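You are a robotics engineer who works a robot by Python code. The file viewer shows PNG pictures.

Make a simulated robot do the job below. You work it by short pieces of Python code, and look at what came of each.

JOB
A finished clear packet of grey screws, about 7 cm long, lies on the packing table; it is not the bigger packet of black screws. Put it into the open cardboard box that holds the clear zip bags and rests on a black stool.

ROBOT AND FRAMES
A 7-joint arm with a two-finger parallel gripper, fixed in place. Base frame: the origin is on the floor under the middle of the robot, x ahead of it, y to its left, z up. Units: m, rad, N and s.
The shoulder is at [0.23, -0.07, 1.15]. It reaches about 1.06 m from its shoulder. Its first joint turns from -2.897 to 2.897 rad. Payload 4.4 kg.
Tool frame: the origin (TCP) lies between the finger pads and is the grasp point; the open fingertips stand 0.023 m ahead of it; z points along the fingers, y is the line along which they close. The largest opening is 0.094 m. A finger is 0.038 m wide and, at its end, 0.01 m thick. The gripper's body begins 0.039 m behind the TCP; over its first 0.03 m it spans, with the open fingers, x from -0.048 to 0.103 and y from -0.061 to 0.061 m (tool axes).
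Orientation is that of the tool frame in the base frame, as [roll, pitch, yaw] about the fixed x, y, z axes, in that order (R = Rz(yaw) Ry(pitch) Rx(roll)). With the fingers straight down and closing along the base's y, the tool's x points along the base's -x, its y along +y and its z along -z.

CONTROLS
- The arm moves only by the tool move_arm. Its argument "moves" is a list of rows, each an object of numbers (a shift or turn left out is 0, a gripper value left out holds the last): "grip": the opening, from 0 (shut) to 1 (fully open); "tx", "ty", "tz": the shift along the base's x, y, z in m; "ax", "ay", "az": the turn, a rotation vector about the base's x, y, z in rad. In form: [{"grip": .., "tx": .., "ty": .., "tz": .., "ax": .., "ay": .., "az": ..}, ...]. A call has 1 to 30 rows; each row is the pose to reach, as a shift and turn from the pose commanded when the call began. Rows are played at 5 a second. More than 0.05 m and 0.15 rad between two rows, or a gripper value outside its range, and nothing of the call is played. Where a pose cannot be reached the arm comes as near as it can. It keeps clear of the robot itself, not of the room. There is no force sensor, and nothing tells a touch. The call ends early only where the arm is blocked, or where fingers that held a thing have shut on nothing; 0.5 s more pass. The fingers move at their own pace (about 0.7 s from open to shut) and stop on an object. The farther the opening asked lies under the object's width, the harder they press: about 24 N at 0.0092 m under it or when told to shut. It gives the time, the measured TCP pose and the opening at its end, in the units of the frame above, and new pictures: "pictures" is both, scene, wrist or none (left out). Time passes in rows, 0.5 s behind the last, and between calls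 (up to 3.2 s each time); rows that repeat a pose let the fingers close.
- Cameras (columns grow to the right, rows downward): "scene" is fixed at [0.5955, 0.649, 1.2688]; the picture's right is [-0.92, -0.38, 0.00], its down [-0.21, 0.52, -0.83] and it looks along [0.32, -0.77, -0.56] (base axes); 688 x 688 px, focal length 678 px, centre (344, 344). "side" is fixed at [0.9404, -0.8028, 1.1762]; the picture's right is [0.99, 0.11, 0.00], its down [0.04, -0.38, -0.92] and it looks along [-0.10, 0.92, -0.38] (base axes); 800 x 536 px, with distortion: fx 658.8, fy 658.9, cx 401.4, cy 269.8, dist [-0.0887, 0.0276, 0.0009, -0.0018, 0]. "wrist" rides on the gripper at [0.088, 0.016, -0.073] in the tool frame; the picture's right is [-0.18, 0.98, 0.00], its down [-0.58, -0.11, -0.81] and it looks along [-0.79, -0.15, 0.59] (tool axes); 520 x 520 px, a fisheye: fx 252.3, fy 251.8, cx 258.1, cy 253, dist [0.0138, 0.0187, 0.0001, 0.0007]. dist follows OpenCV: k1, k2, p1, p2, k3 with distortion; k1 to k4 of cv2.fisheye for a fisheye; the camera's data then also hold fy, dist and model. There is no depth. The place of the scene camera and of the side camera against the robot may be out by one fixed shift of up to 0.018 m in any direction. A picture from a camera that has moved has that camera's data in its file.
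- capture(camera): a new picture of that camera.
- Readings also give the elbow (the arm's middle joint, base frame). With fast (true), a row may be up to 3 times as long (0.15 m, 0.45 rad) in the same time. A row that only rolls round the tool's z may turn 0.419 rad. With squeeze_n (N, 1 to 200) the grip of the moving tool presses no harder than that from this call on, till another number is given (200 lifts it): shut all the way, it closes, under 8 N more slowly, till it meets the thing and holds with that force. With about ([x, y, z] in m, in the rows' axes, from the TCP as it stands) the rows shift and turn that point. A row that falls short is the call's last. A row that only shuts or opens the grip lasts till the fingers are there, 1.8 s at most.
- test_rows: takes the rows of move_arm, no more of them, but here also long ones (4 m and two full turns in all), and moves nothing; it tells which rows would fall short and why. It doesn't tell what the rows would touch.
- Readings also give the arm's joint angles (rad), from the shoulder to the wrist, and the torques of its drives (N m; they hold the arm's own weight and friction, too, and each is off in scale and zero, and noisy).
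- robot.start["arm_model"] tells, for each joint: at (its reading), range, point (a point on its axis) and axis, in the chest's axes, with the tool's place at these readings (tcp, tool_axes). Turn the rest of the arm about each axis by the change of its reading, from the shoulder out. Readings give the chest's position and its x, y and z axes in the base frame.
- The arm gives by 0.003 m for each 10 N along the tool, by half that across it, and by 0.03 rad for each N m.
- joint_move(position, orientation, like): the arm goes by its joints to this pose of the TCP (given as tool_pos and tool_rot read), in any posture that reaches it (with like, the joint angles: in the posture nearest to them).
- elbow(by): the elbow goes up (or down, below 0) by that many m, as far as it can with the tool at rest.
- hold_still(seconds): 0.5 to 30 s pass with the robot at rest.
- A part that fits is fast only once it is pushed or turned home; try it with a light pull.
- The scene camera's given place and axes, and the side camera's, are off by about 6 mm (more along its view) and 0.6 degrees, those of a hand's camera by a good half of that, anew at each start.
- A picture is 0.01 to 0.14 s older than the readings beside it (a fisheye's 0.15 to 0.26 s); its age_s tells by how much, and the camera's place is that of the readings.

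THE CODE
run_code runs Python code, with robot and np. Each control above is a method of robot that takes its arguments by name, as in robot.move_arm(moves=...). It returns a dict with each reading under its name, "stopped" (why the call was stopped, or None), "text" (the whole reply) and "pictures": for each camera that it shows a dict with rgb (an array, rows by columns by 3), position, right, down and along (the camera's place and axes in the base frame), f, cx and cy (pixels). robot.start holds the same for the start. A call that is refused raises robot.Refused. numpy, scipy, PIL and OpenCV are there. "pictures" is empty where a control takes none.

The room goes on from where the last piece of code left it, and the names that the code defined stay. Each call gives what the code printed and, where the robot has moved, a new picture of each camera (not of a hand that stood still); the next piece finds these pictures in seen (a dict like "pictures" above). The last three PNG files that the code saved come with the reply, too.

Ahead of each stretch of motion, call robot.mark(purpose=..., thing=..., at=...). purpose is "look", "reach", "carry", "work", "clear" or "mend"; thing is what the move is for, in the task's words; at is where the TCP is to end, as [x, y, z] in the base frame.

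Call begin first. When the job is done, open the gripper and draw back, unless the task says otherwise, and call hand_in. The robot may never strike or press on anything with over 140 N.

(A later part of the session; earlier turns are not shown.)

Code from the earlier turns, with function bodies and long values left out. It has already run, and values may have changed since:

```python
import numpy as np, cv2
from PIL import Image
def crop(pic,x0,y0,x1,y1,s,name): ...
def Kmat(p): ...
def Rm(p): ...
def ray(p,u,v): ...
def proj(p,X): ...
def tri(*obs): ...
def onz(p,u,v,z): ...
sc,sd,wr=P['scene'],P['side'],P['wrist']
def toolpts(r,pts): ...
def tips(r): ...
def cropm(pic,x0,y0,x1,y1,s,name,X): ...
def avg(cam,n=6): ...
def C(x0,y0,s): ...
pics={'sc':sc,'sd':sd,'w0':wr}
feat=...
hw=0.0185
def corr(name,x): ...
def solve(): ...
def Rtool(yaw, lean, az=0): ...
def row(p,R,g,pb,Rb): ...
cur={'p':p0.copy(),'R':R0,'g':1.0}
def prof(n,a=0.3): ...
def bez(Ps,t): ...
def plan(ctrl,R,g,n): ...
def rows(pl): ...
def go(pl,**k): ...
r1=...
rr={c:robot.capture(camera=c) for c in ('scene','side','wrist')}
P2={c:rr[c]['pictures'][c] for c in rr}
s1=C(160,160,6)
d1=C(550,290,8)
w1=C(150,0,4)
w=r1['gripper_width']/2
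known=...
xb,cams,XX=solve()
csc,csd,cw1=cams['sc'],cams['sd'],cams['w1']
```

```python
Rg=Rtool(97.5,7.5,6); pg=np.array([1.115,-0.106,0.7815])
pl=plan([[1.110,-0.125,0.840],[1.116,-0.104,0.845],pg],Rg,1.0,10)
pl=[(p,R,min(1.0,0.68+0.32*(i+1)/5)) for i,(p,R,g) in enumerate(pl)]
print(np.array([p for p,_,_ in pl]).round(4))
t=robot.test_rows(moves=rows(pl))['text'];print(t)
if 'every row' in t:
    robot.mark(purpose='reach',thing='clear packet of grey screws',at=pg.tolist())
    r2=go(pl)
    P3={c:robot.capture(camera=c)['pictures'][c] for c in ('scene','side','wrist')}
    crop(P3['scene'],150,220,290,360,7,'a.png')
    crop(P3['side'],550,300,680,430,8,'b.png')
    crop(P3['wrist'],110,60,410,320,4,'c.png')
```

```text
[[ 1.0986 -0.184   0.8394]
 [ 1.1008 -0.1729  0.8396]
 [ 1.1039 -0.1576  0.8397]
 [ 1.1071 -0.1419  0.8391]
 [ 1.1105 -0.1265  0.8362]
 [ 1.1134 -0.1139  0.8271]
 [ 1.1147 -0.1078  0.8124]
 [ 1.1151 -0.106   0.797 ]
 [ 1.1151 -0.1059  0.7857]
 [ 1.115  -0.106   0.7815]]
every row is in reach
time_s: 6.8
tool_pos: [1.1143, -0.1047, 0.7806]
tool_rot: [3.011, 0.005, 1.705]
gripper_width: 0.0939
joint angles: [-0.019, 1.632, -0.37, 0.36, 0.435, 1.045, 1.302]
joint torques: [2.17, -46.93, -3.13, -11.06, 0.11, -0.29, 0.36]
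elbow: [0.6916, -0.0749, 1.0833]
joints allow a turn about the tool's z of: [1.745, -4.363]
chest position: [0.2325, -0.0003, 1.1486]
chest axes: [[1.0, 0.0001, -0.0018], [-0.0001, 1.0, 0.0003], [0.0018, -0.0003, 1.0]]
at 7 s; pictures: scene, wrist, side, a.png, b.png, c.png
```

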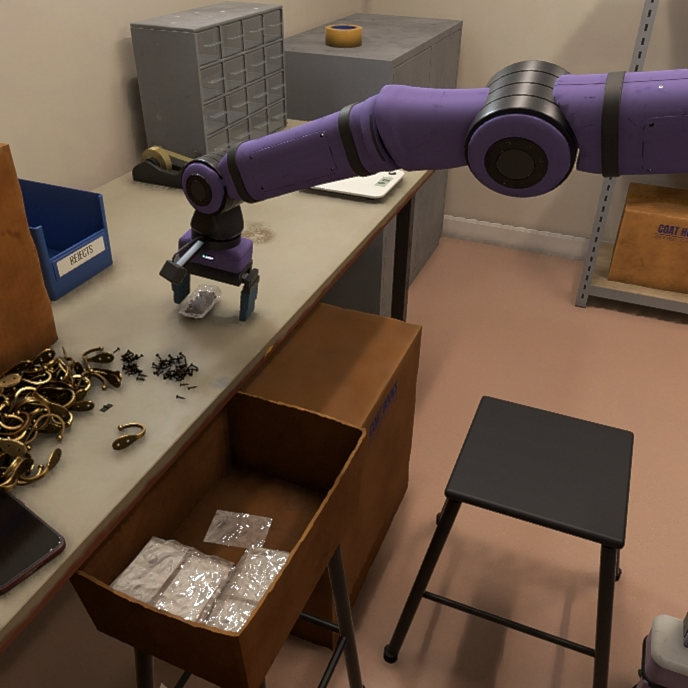

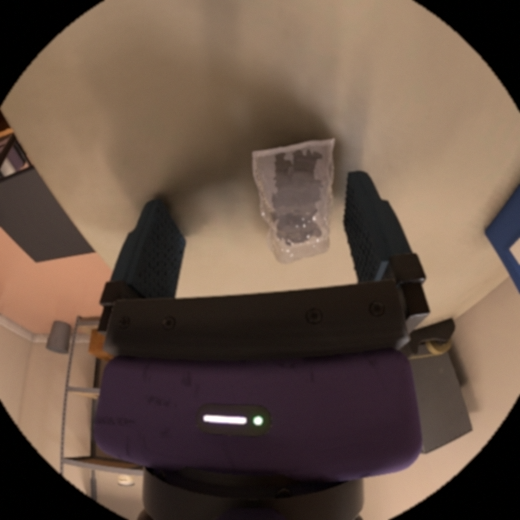

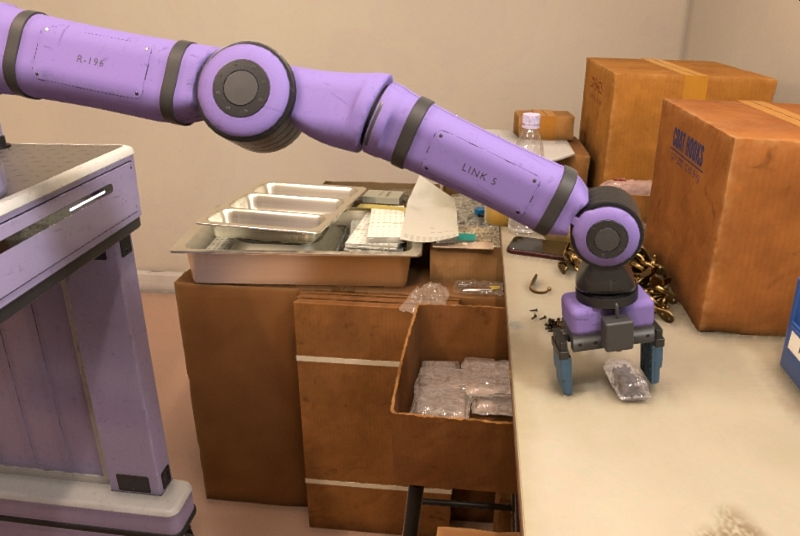

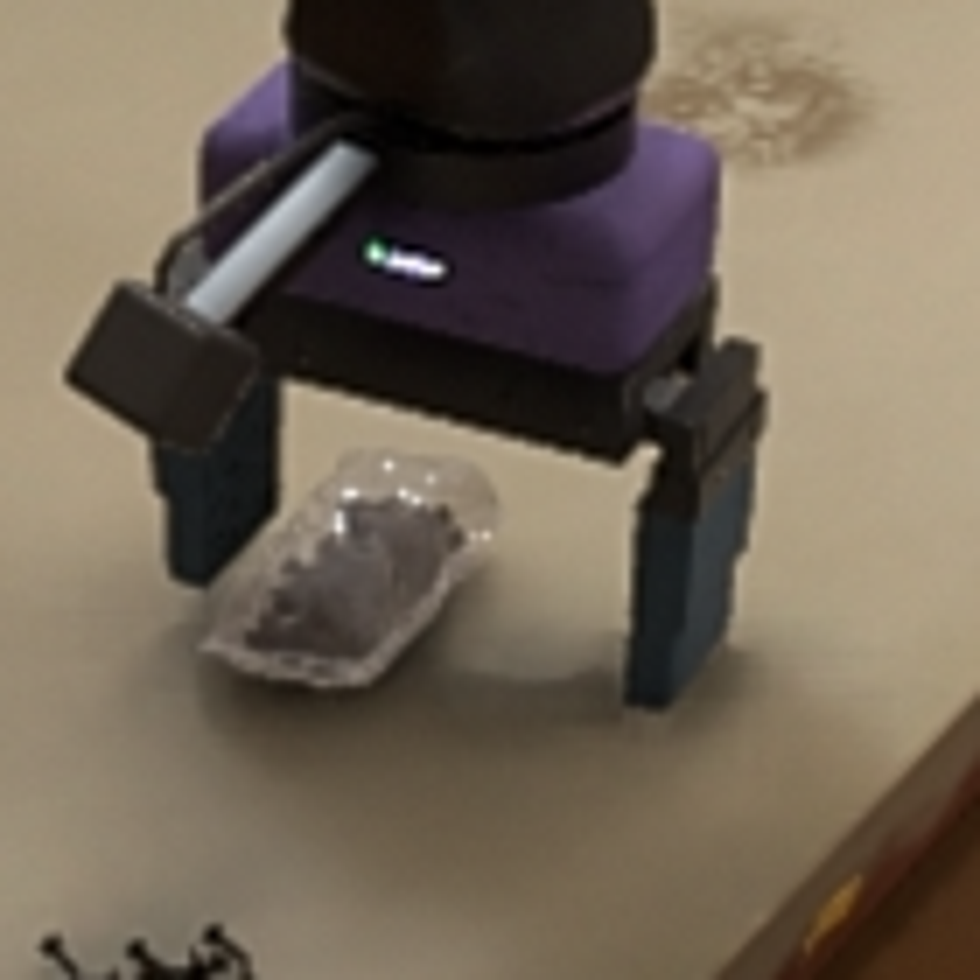

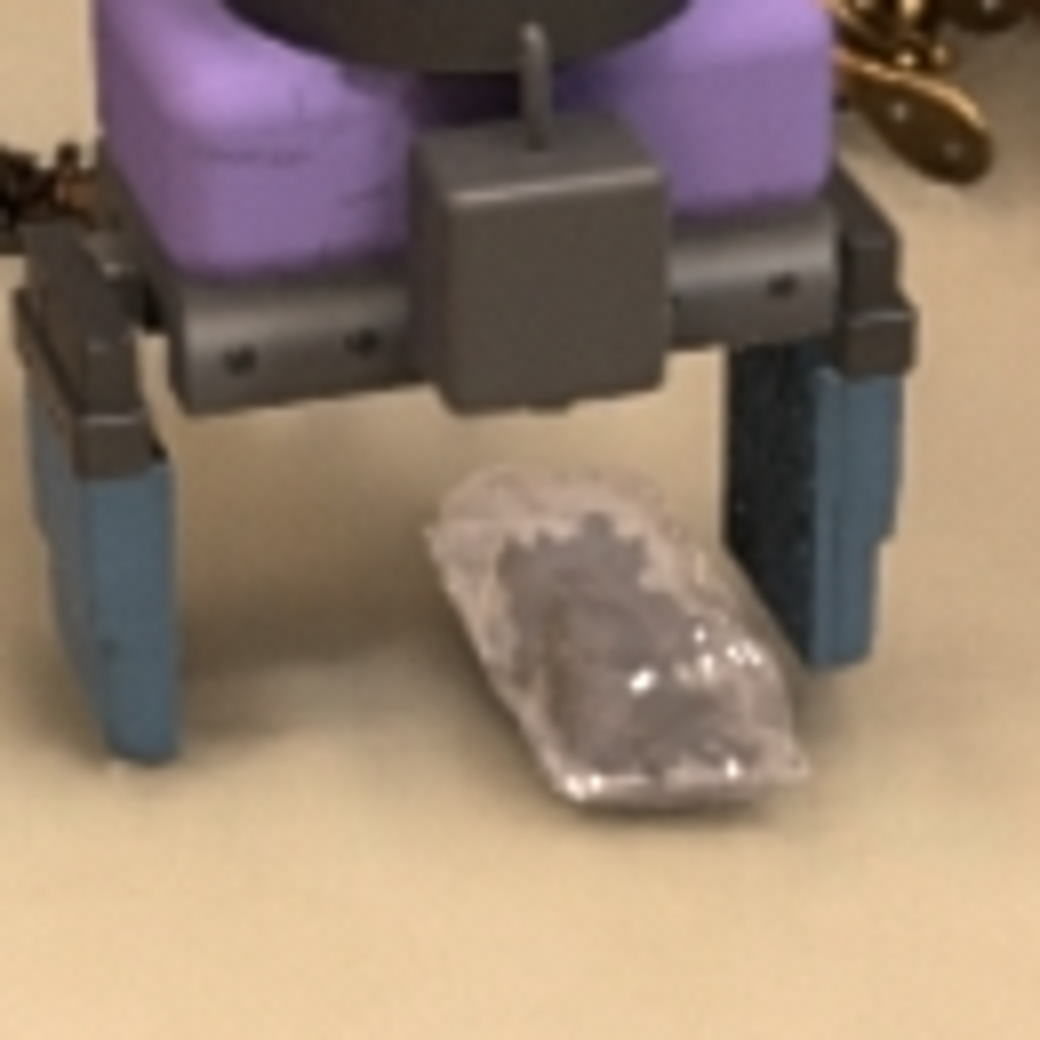

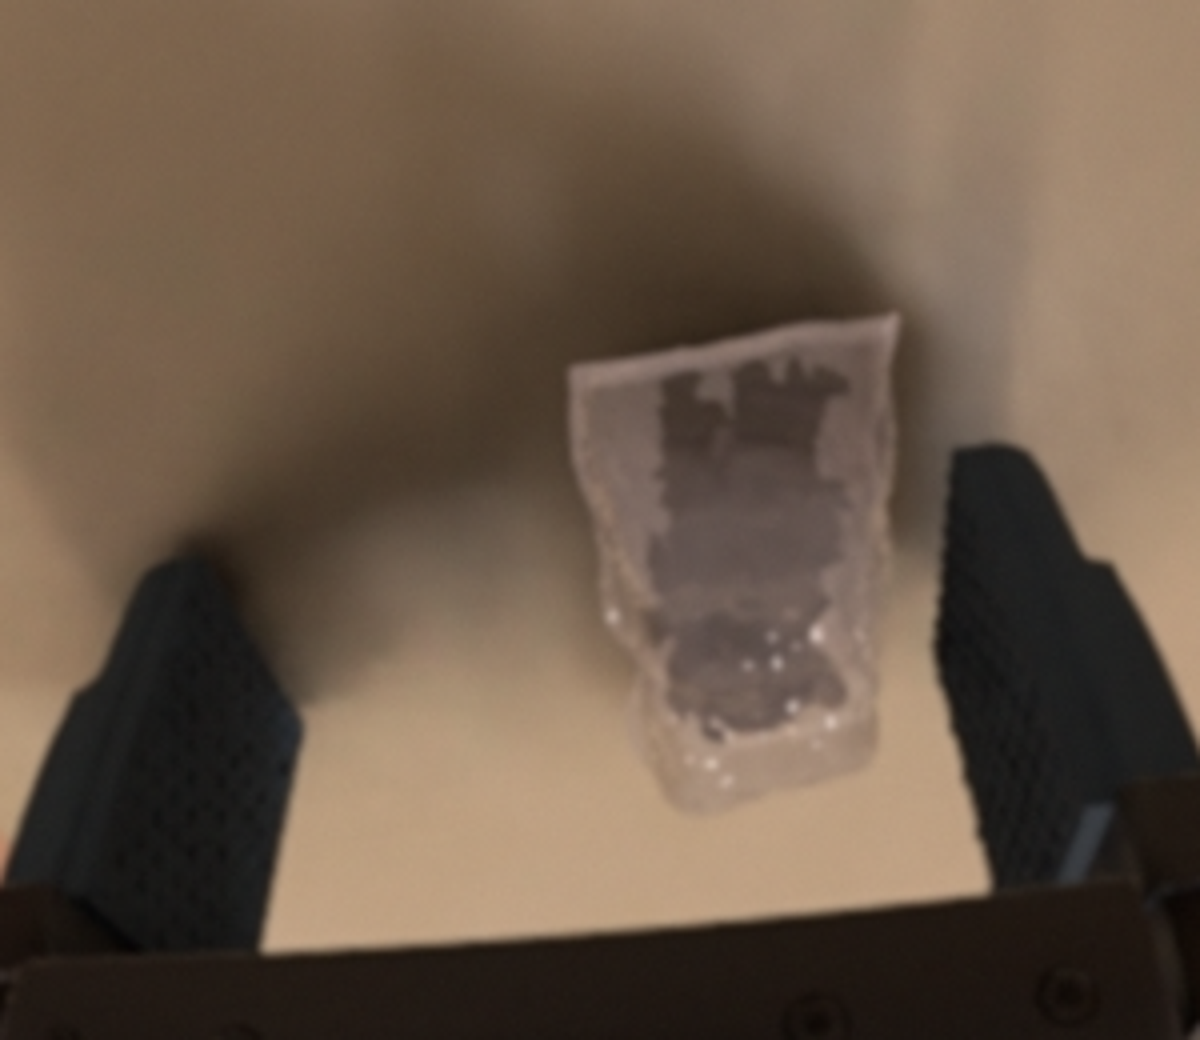

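```python
pl=[]
for g in (0.88,0.74,0.60,0.47,0.34,0.15,0.0):
    s=min(1,(1-g)/0.55)
    pl.append((pg+s*np.array([-0.002,0,-0.004]),Rtool(97.5,7.5-0.5*s,6),g))
t=robot.test_rows(moves=rows(pl))['text'];print(t)
if 'every row' in t:
    robot.mark(purpose='reach',thing='clear packet of grey screws',at=pl[-1][0].tolist())
    r3=go(pl,squeeze_n=16)
    P3={c:robot.capture(camera=c)['pictures'][c] for c in ('scene','side','wrist')}
    crop(P3['scene'],150,220,290,360,7,'a.png')
    crop(P3['side'],550,300,680,430,8,'b.png')
    crop(P3['wrist'],110,60,410,320,4,'c.png')
```

```text
every row is in reach
time_s: 9.8
tool_pos: [1.1127, -0.1041, 0.7776]
tool_rot: [3.023, 0.002, 1.705]
gripper_width: 0.034
joint angles: [-0.007, 1.67, -0.374, 0.281, 0.428, 1.093, 1.323]
joint torques: [2.06, -44.2, -2.74, -10.46, 0.06, -0.03, 0.37]
elbow: [0.6902, -0.0819, 1.066]
joints allow a turn about the tool's z of: [1.745, -4.363]
chest position: [0.2324, -0.0003, 1.1486]
chest axes: [[1.0, 0.0, -0.0017], [0.0, 1.0, 0.0003], [0.0017, -0.0003, 1.0]]
at 10 s; pictures: scene, wrist, side, a.png, b.png, c.png
```

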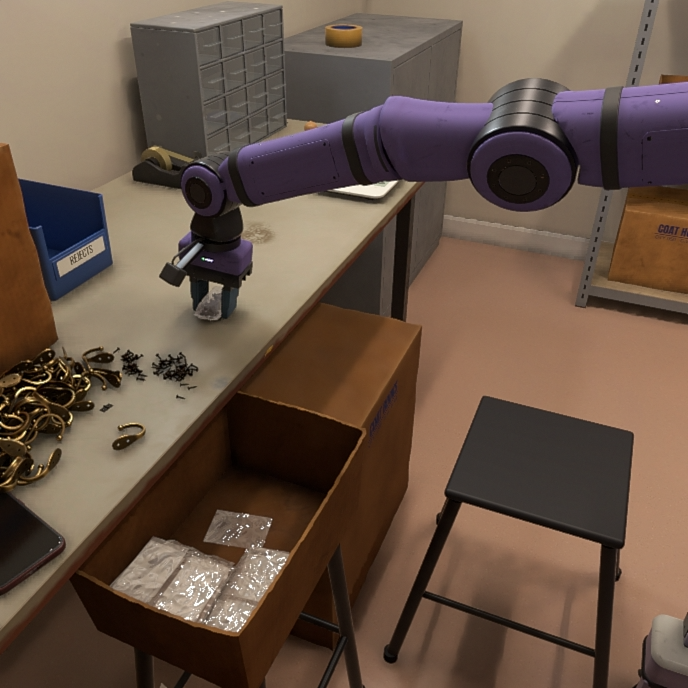

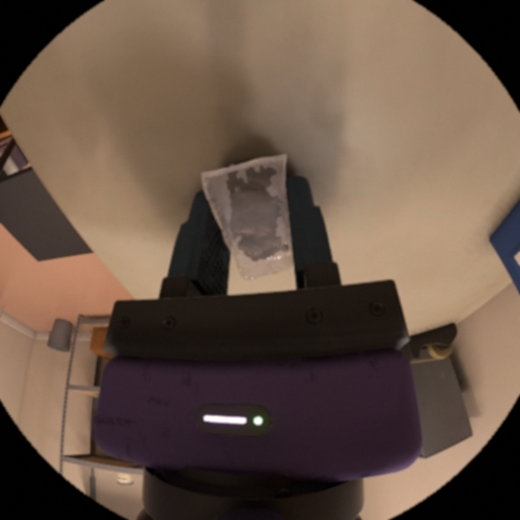

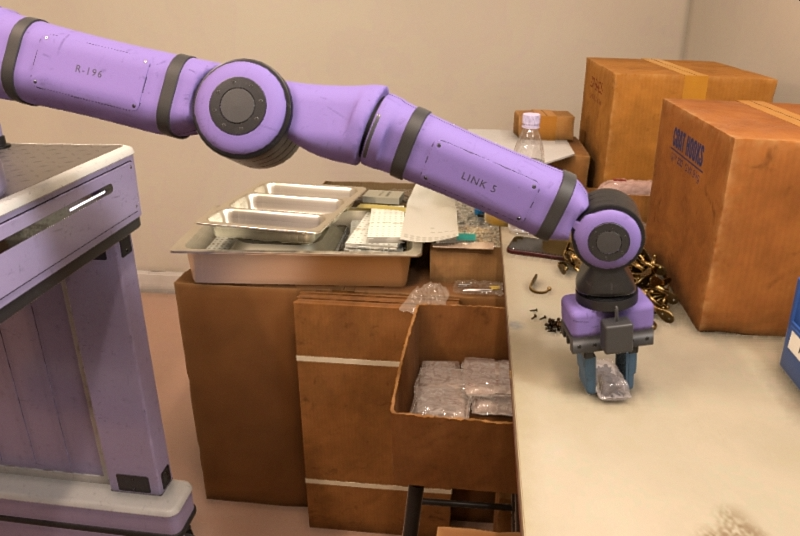

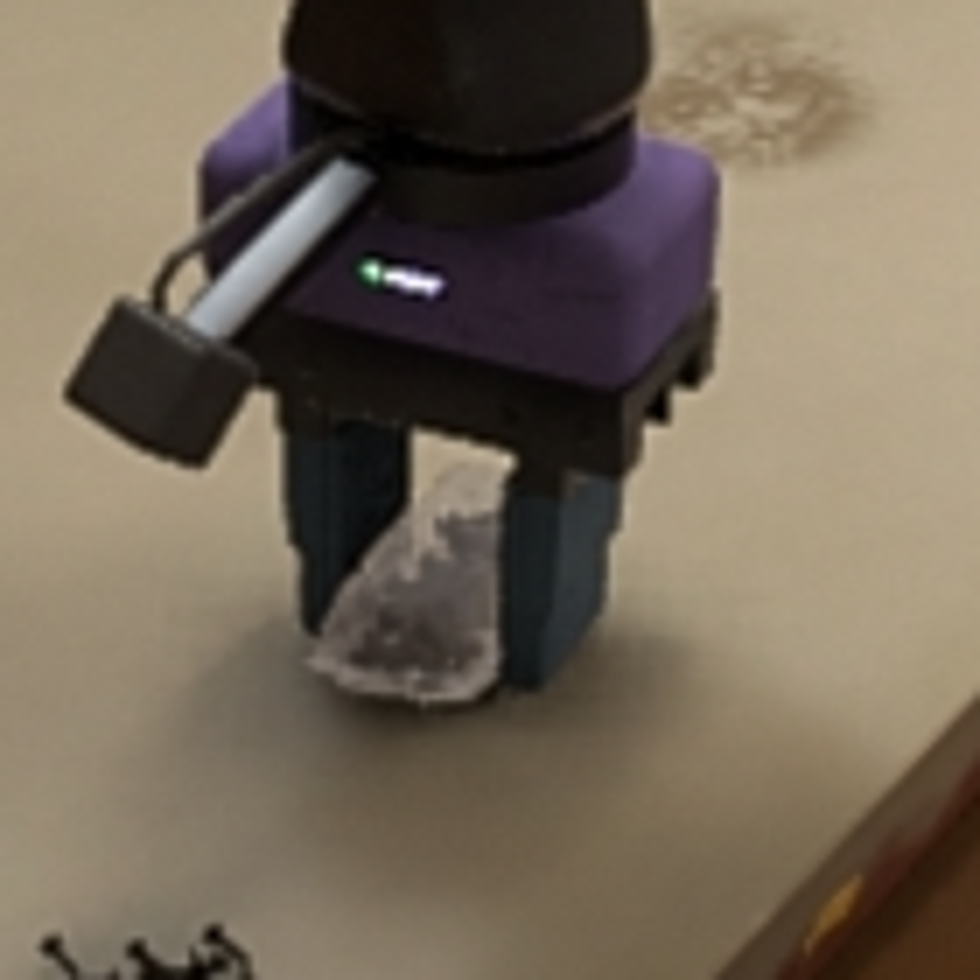

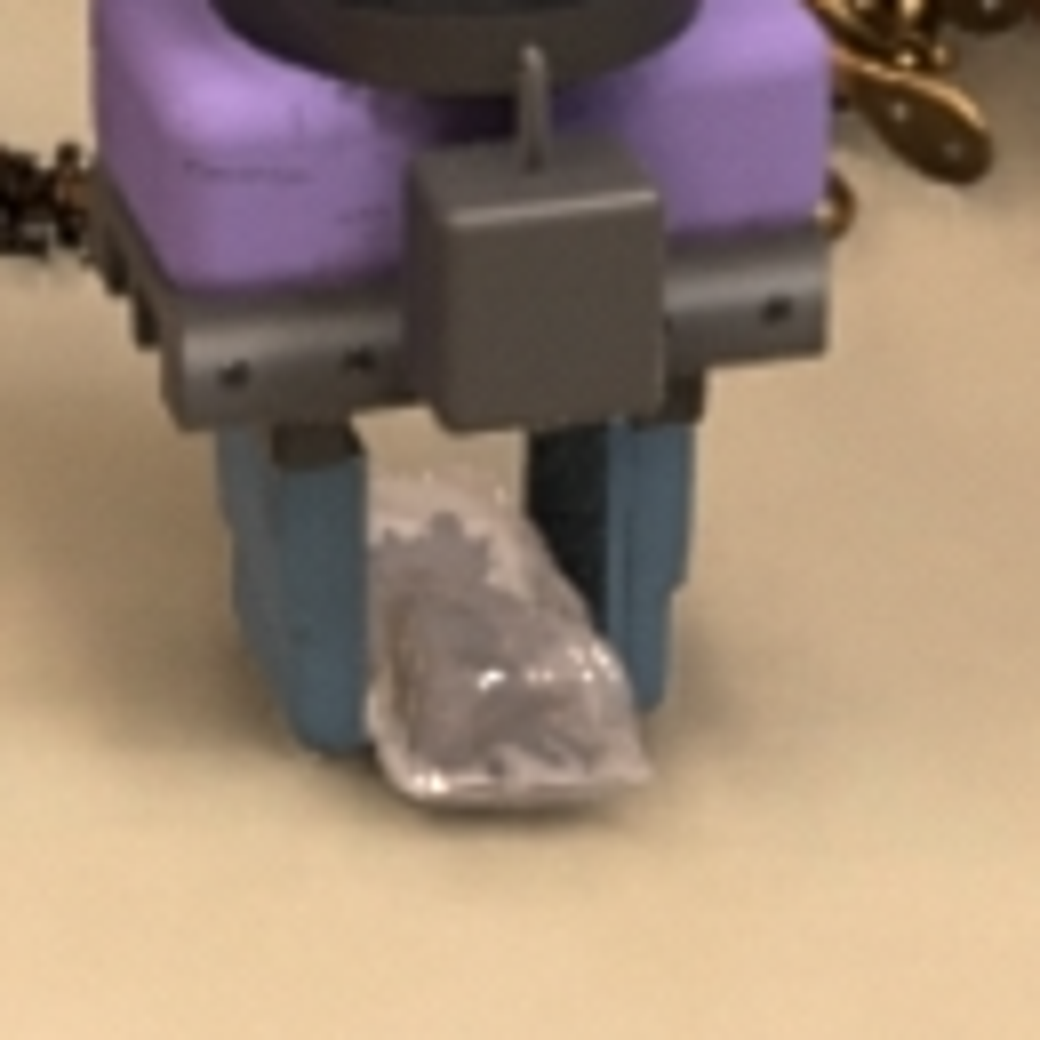

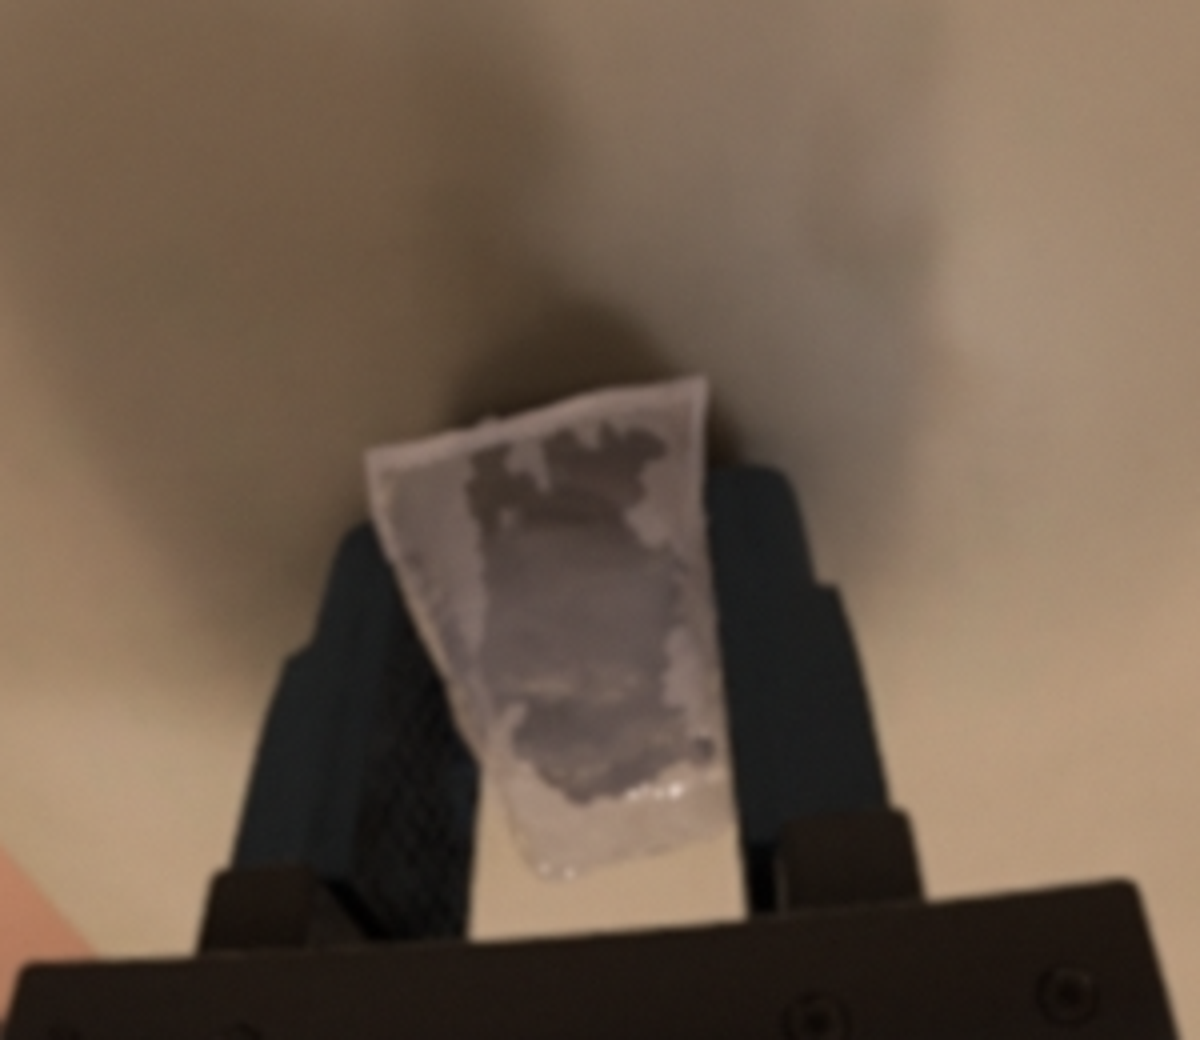

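```python
Rb=Rtool(90,3,0); pb=np.array([0.920,0.033,0.66])
pl=plan([[1.108,-0.104,0.88],[0.93,0.03,0.90],[0.915,0.035,0.88],pb],Rb,0.0,18)
print(np.array([p for p,_,_ in pl]).round(3))
# clearance of hand and packet to the table edge
pts=np.array([[sx,sy*.047,z] for sx in(-.048,.103) for sy in(-1,1) for z in(-.039,-.1)]+[[sx*.042,sy*.03,.028] for sx in(-1,1) for sy in(-1,1)])
cl=[]
for p,R,g in pl:
    Q=p+R.apply(pts); cl.append(np.hypot(np.maximum(0,1.002-Q[:,0]),np.maximum(0,Q[:,2]-0.75)).min())
print(np.round(cl,3))
t=robot.test_rows(moves=rows(pl+[(np.array([0.92,0.033,0.54]),Rb,0)]))['text'];print(t)
if 'every row' in t and min(cl[4:])>0.025:
    robot.mark(purpose='carry',thing='clear packet of grey screws',at=[0.92,0.033,0.548])
    r4=go(pl)
    P4={c:robot.capture(camera=c)['pictures'][c] for c in ('scene','side','wrist')}
    crop(P4['scene'],170,360,390,600,4,'a.png')
    crop(P4['side'],370,250,540,500,4,'b.png')
    crop(P4['wrist'],0,0,520,340,3,'c.png')
```

```text
[[ 1.113 -0.106  0.782]
 [ 1.11  -0.104  0.795]
 [ 1.102 -0.098  0.814]
 [ 1.087 -0.087  0.833]
 [ 1.066 -0.072  0.849]
 [ 1.042 -0.054  0.86 ]
 [ 1.017 -0.036  0.867]
 [ 0.991 -0.018  0.869]
 [ 0.966  0.     0.862]
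 [ 0.945  0.016  0.845]
 [ 0.931  0.025  0.819]
 [ 0.924  0.03   0.788]
 [ 0.921  0.032  0.757]
 [ 0.919  0.033  0.726]
 [ 0.919  0.033  0.699]
 [ 0.92   0.033  0.678]
 [ 0.92   0.033  0.665]
 [ 0.92   0.033  0.66 ]]
[0.001 0.014 0.032 0.051 0.068 0.08  0.087 0.094 0.087 0.073 0.057 0.046
 0.048 0.041 0.037 0.037 0.037 0.037]
every row is in reach
time_s: 13.9
tool_pos: [0.9202, 0.0349, 0.659]
tool_rot: [3.089, 0.0, 1.576]
gripper_width: 0.034
joint angles: [-0.319, 1.417, -0.267, 1.29, 0.595, 0.456, 1.311]
joint torques: [2.1, -42.23, -4.71, -6.45, 0.1, -0.27, 0.3]
elbow: [0.6779, 0.0666, 1.181]
joints allow a turn about the tool's z of: [1.92, -5.411]
chest position: [0.232, 0.0013, 1.1476]
chest axes: [[1.0, 0.0, -0.0017], [0.0, 1.0, -0.0001], [0.0017, 0.0001, 1.0]]
at 14 s; pictures: scene, wrist, side, a.png, b.png, c.png
```

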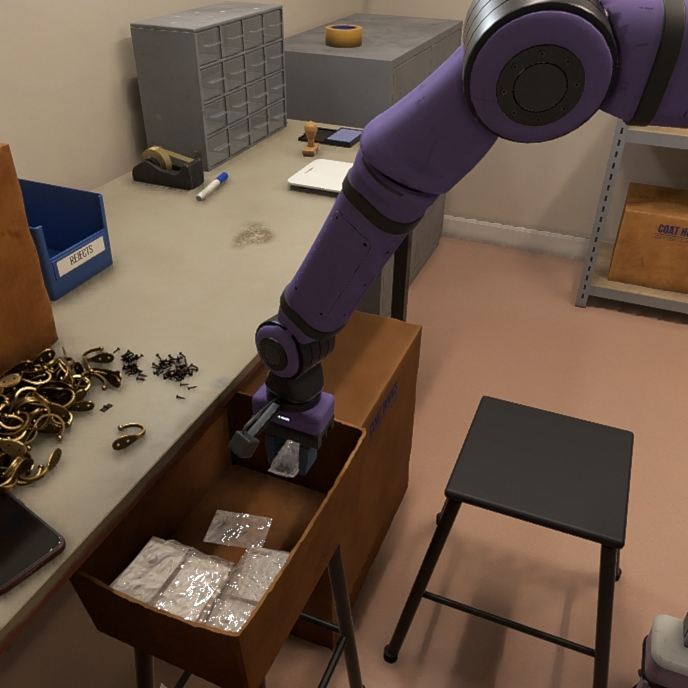

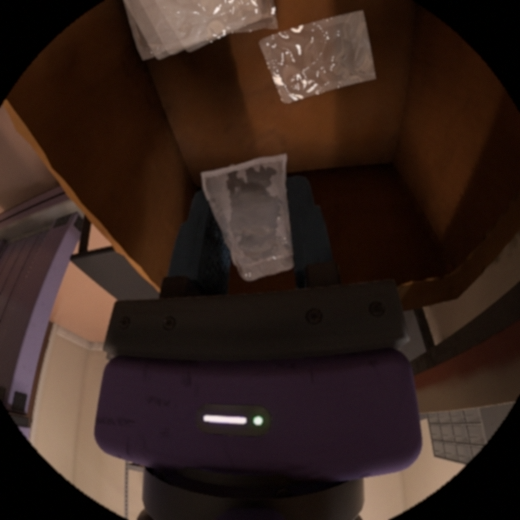

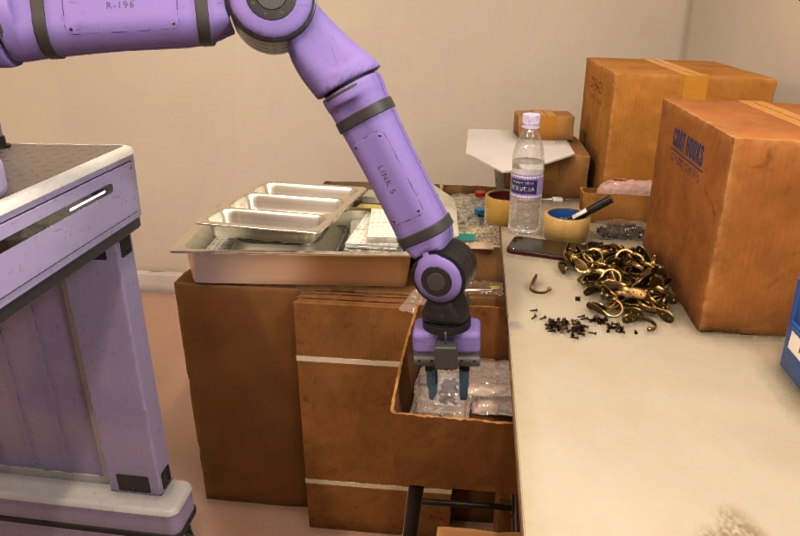

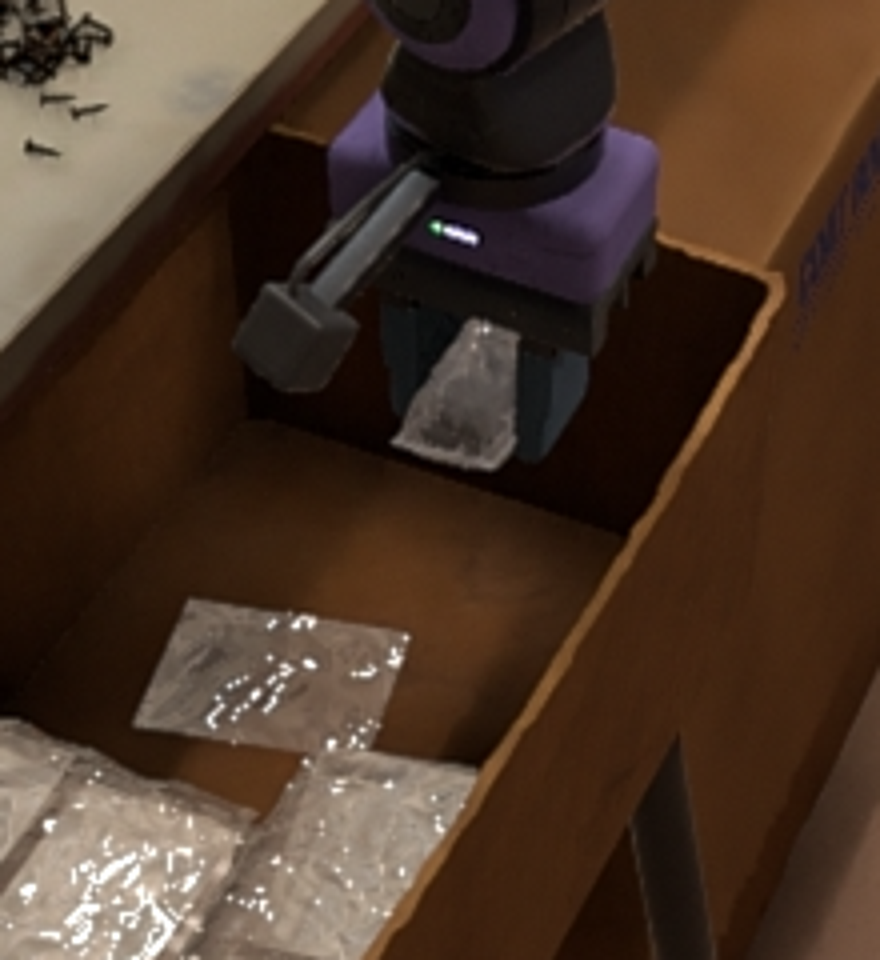

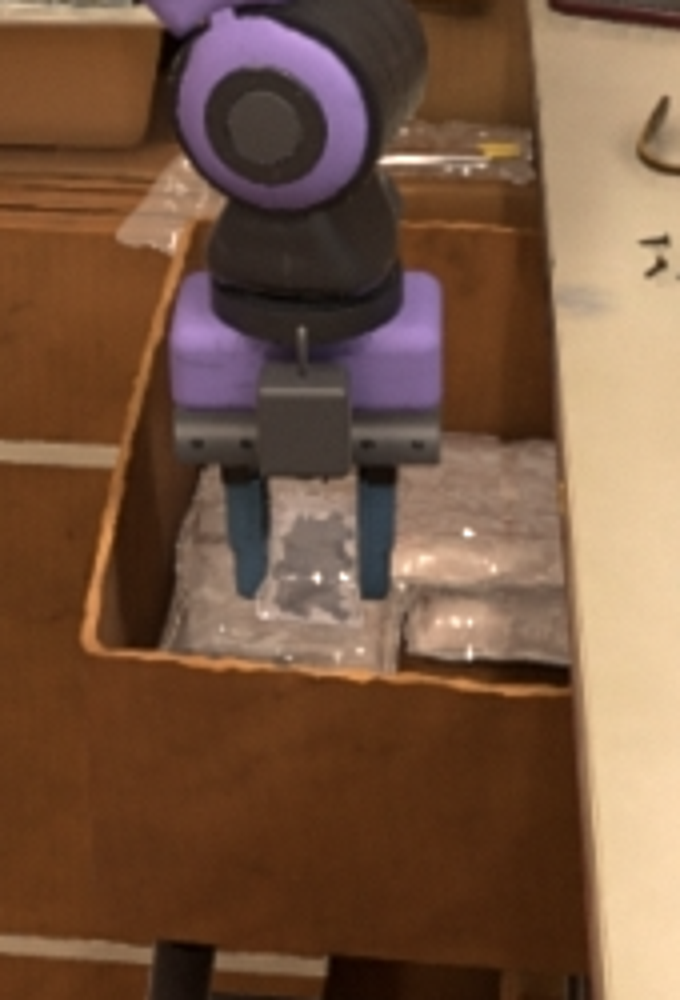

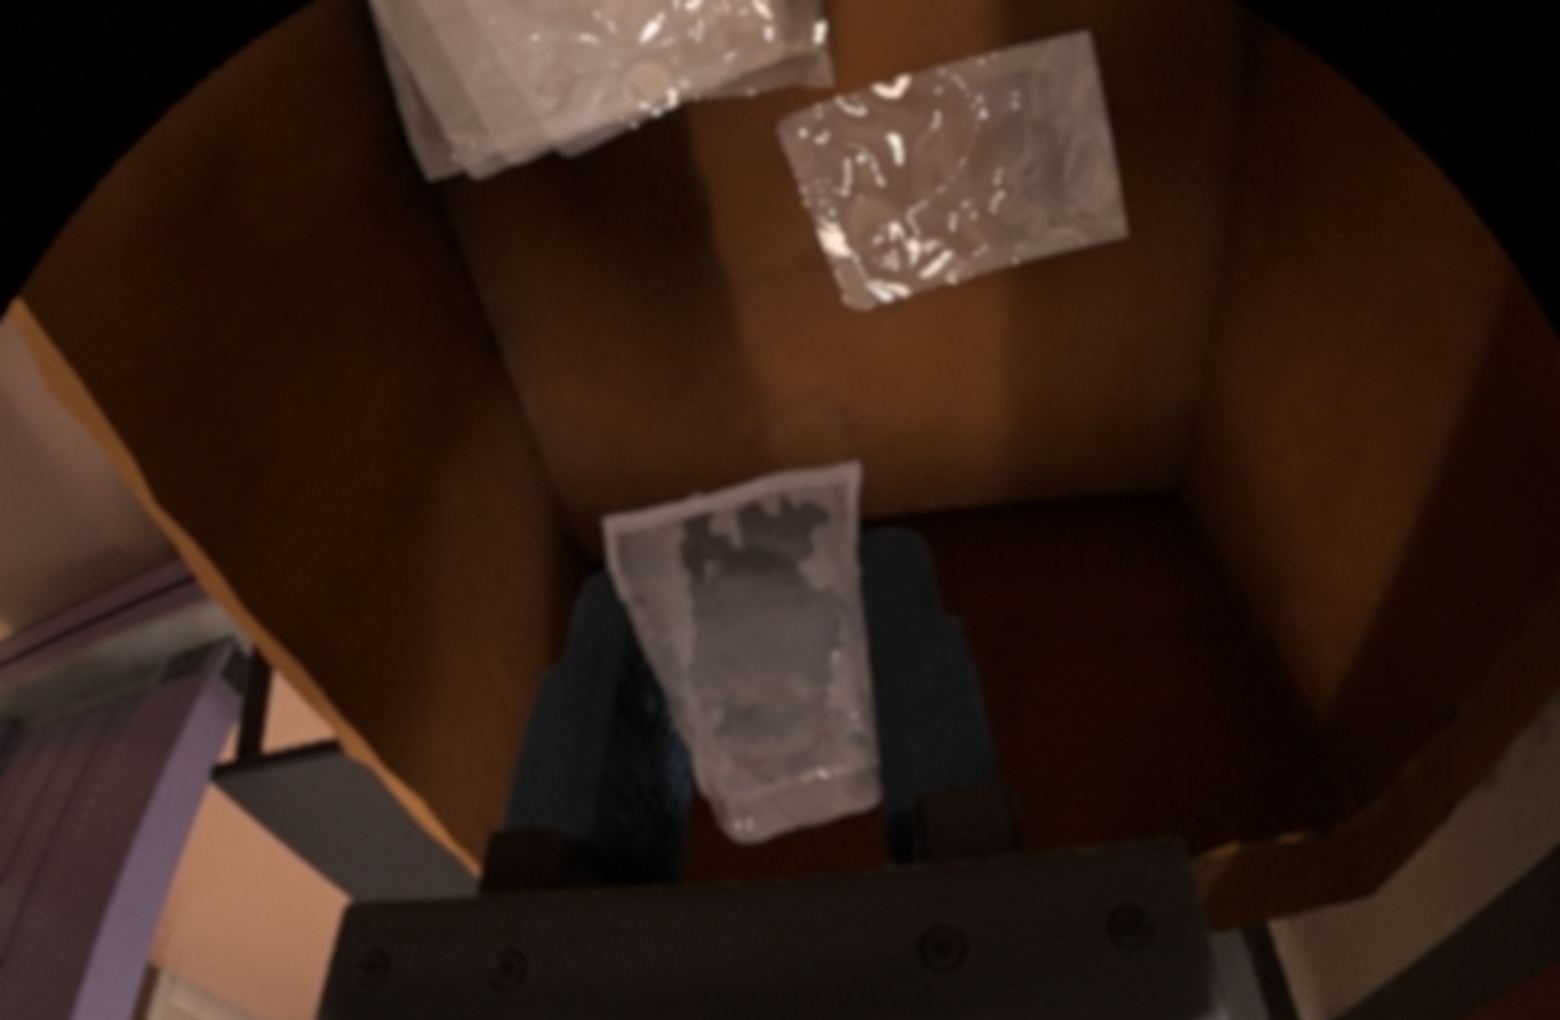

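```python
pics['w4']=P4['wrist']; cw4=corr('w4',xb)
s4=C(170,360,4);w4=C(0,0,3)
for a,b in [((189,598),(1129,236)),((134,725),(1089,30)),((411,633),(851,312)),((248,420),(1180,490))]:
    print(tri((csc,*s4(*a)),(cw4,*w4(*b))))
print('floor edges',[onz(cw4,*w4(*q),0.517) for q in [(450,220),(560,510),(950,512),(430,181),(833,85)]])
print('rim',[onz(cw4,*w4(*q),0.651) for q in [(20,297),(165,515),(375,755),(1220,850)]])
```

```text
(array([1.0365, 0.0607, 0.5166]), [0.0004, 0.0004])
(array([1.0232, 0.1194, 0.5168]), [0.0003, 0.0003])
(array([0.9524, 0.0442, 0.5178]), [0.0005, 0.0005])
(array([ 1.0827, -0.0541,  0.4896]), [0.0013, 0.0013])
floor edges [array([0.8511, 0.0981, 0.517 ]), array([ 0.8478, -0.005 ,  0.517 ]), array([ 0.9785, -0.0342,  0.517 ]), array([0.8499, 0.1104, 0.517 ]), array([0.9559, 0.1085, 0.517 ])]
rim [array([0.8454, 0.1313, 0.651 ]), array([0.8441, 0.0948, 0.651 ]), array([0.8462, 0.0359, 0.651 ]), array([ 1.0271, -0.0516,  0.651 ])]
at 14 s; pictures: none, as the robot has not moved
```

```python
pd_=np.array([0.922,0.031,0.5455])
pl=plan([pd_],Rb,0.0,8)
robot.mark(purpose='carry',thing='clear packet of grey screws',at=pd_.tolist())
r5=go(pl)
P5={c:robot.capture(camera=c)['pictures'][c] for c in ('scene','wrist')}
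crop(P5['scene'],170,360,390,600,4,'a.png')
crop(P5['wrist'],0,0,520,340,3,'c.png')
```

```text
time_s: 15.9
tool_pos: [0.9199, 0.032, 0.5478]
tool_rot: [3.083, -0.002, 1.576]
gripper_width: 0.0342
joint angles: [-0.298, 1.663, -0.274, 1.03, 0.6, 0.461, 1.354]
joint torques: [3.08, -38.64, -4.28, -5.32, 0.09, -0.18, 0.3]
elbow: [0.6739, 0.0561, 1.0663]
joints allow a turn about the tool's z of: [1.92, -5.236]
chest position: [0.2319, 0.0012, 1.1477]
chest axes: [[1.0, 0.0, -0.0015], [0.0, 1.0, 0.0], [0.0015, 0.0, 1.0]]
at 16 s; pictures: scene, wrist, side, a.png, c.png
```

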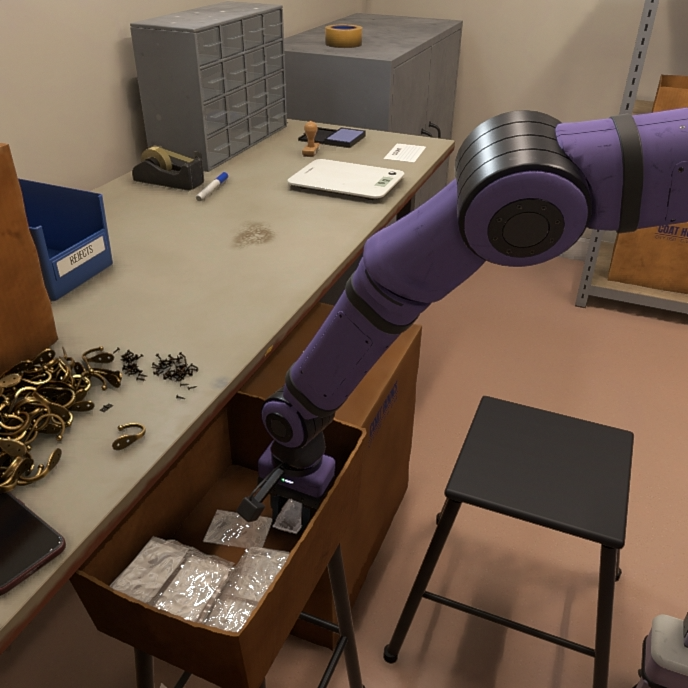

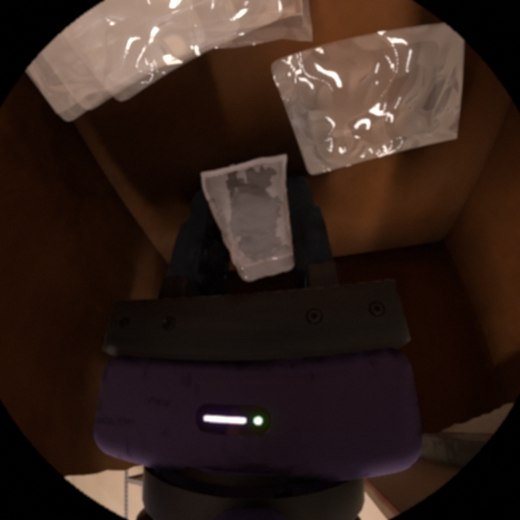

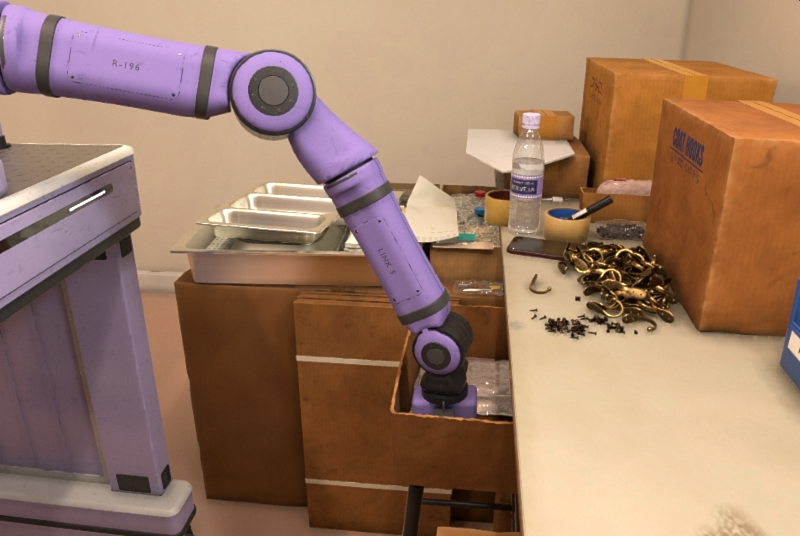

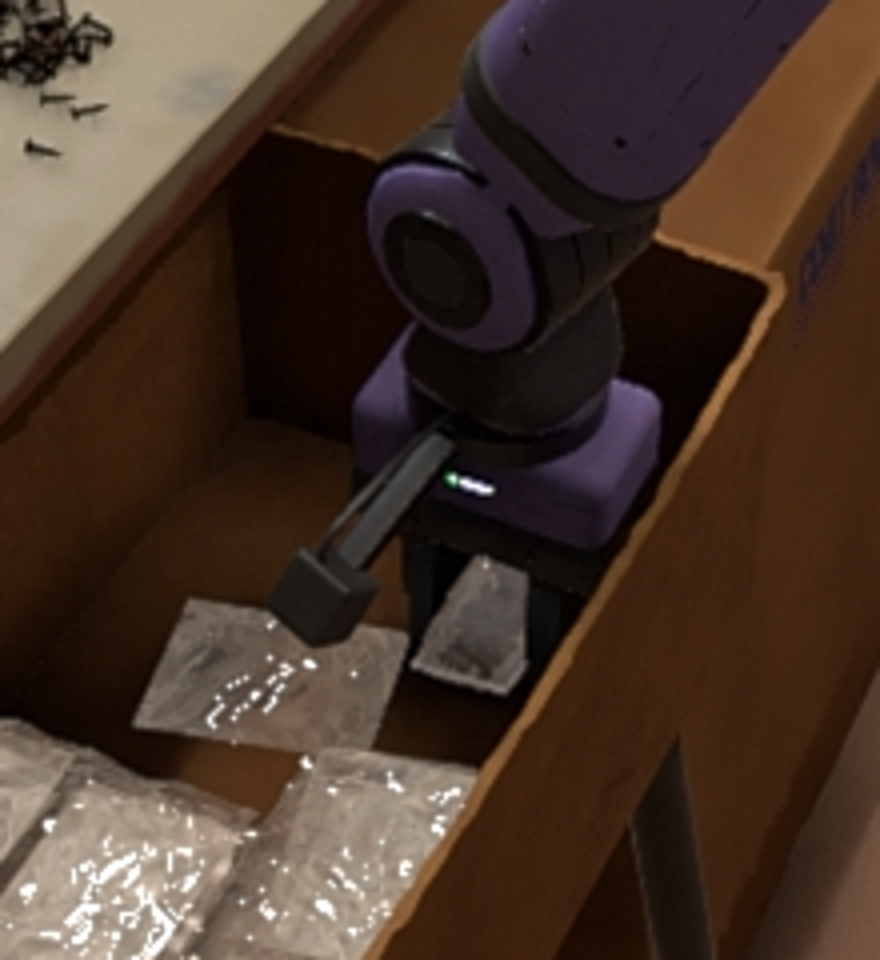

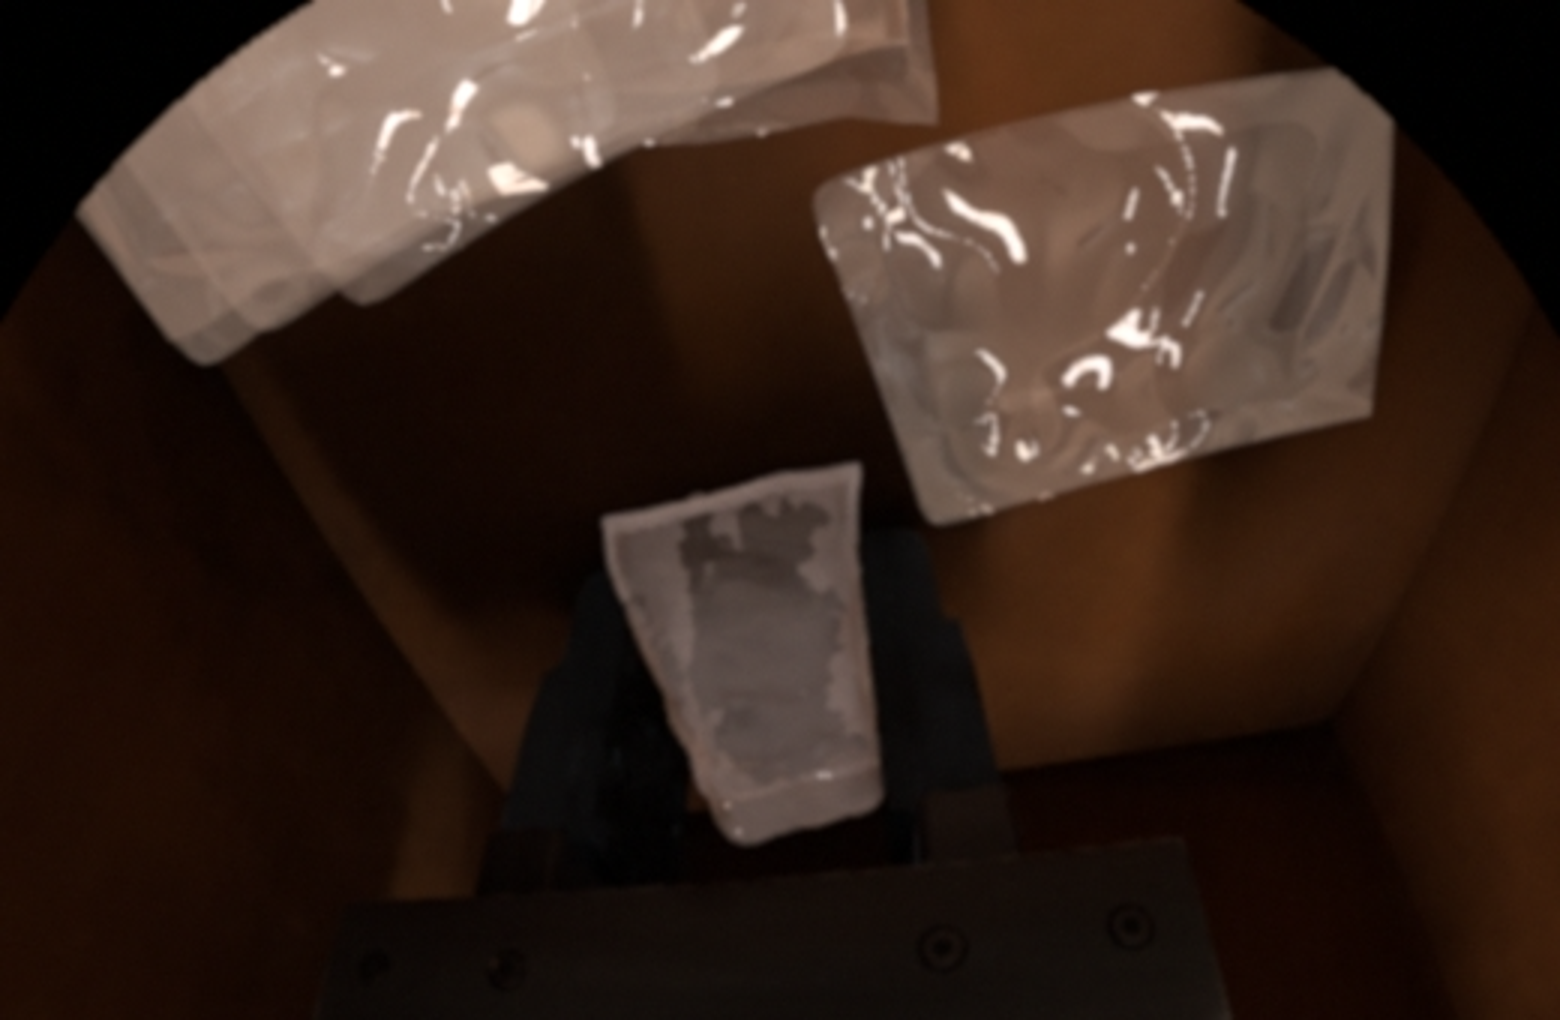

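```python
pics['w5']=P5['wrist']; cw5=corr('w5',xb)
for a,b in [((1372,415),(1129,236)),((930,528),(851,312)),((810,190),(776,122)),((938,125),(833,85)),((1333,717),(1180,490))]:
    print(tri((cw5,*w4(*a)),(cw4,*w4(*b))))
```

```text
(array([1.0349, 0.0616, 0.5191]), [0.0003, 0.0003])
(array([0.9521, 0.0439, 0.5181]), [0.0, 0.0])
(array([0.9405, 0.1005, 0.512 ]), [0.0, 0.0])
(array([0.955 , 0.1093, 0.5264]), [0.0001, 0.0001])
(array([ 1.068 , -0.0345,  0.5164]), [0.0005, 0.0005])
at 16 s; pictures: none, as the robot has not moved
```

```python
pe=np.array([0.895,0.031,0.84])
pl=[(pd_,Rb,0.58)]+[(p,R,0.58) for p,R,g in plan([[0.923,0.031,0.72],[0.923,0.031,0.78],pe],Rb,0.58,12)]
pl=[(p,R,float(np.interp(p[2],[0.68,0.83],[0.58,1.0]))) for p,R,g in pl]
robot.mark(purpose='clear',thing='clear packet of grey screws',at=pe.tolist())
r6=go(pl)
P6={c:robot.capture(camera=c)['pictures'][c] for c in ('scene','side','wrist')}
crop(P6['scene'],50,370,390,688,3,'a.png')
Image.fromarray(np.clip(np.abs(P6['scene']['rgb'].astype(int)-sc['rgb'].astype(int))*3,0,255).astype(np.uint8)).save('b.png')
Image.fromarray(np.clip(np.abs(P6['side']['rgb'].astype(int)-sd['rgb'].astype(int))*3,0,255).astype(np.uint8)).save('c.png')
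```

```text
time_s: 19.2
tool_pos: [0.893, 0.0318, 0.8403]
tool_rot: [3.087, 0.002, 1.575]
gripper_width: 0.0934
joint angles: [-0.375, 1.052, -0.321, 1.606, 0.555, 0.518, 1.297]
joint torques: [1.43, -37.94, -5.42, -7.29, 0.01, -0.1, 0.39]
elbow: [0.6304, 0.0766, 1.3456]
joints allow a turn about the tool's z of: [2.094, -5.585]
chest position: [0.2319, 0.0013, 1.1476]
chest axes: [[1.0, 0.0, -0.0016], [0.0, 1.0, -0.0001], [0.0016, 0.0001, 1.0]]
at 19 s; pictures: scene, wrist, side, a.png, b.png, c.png
```

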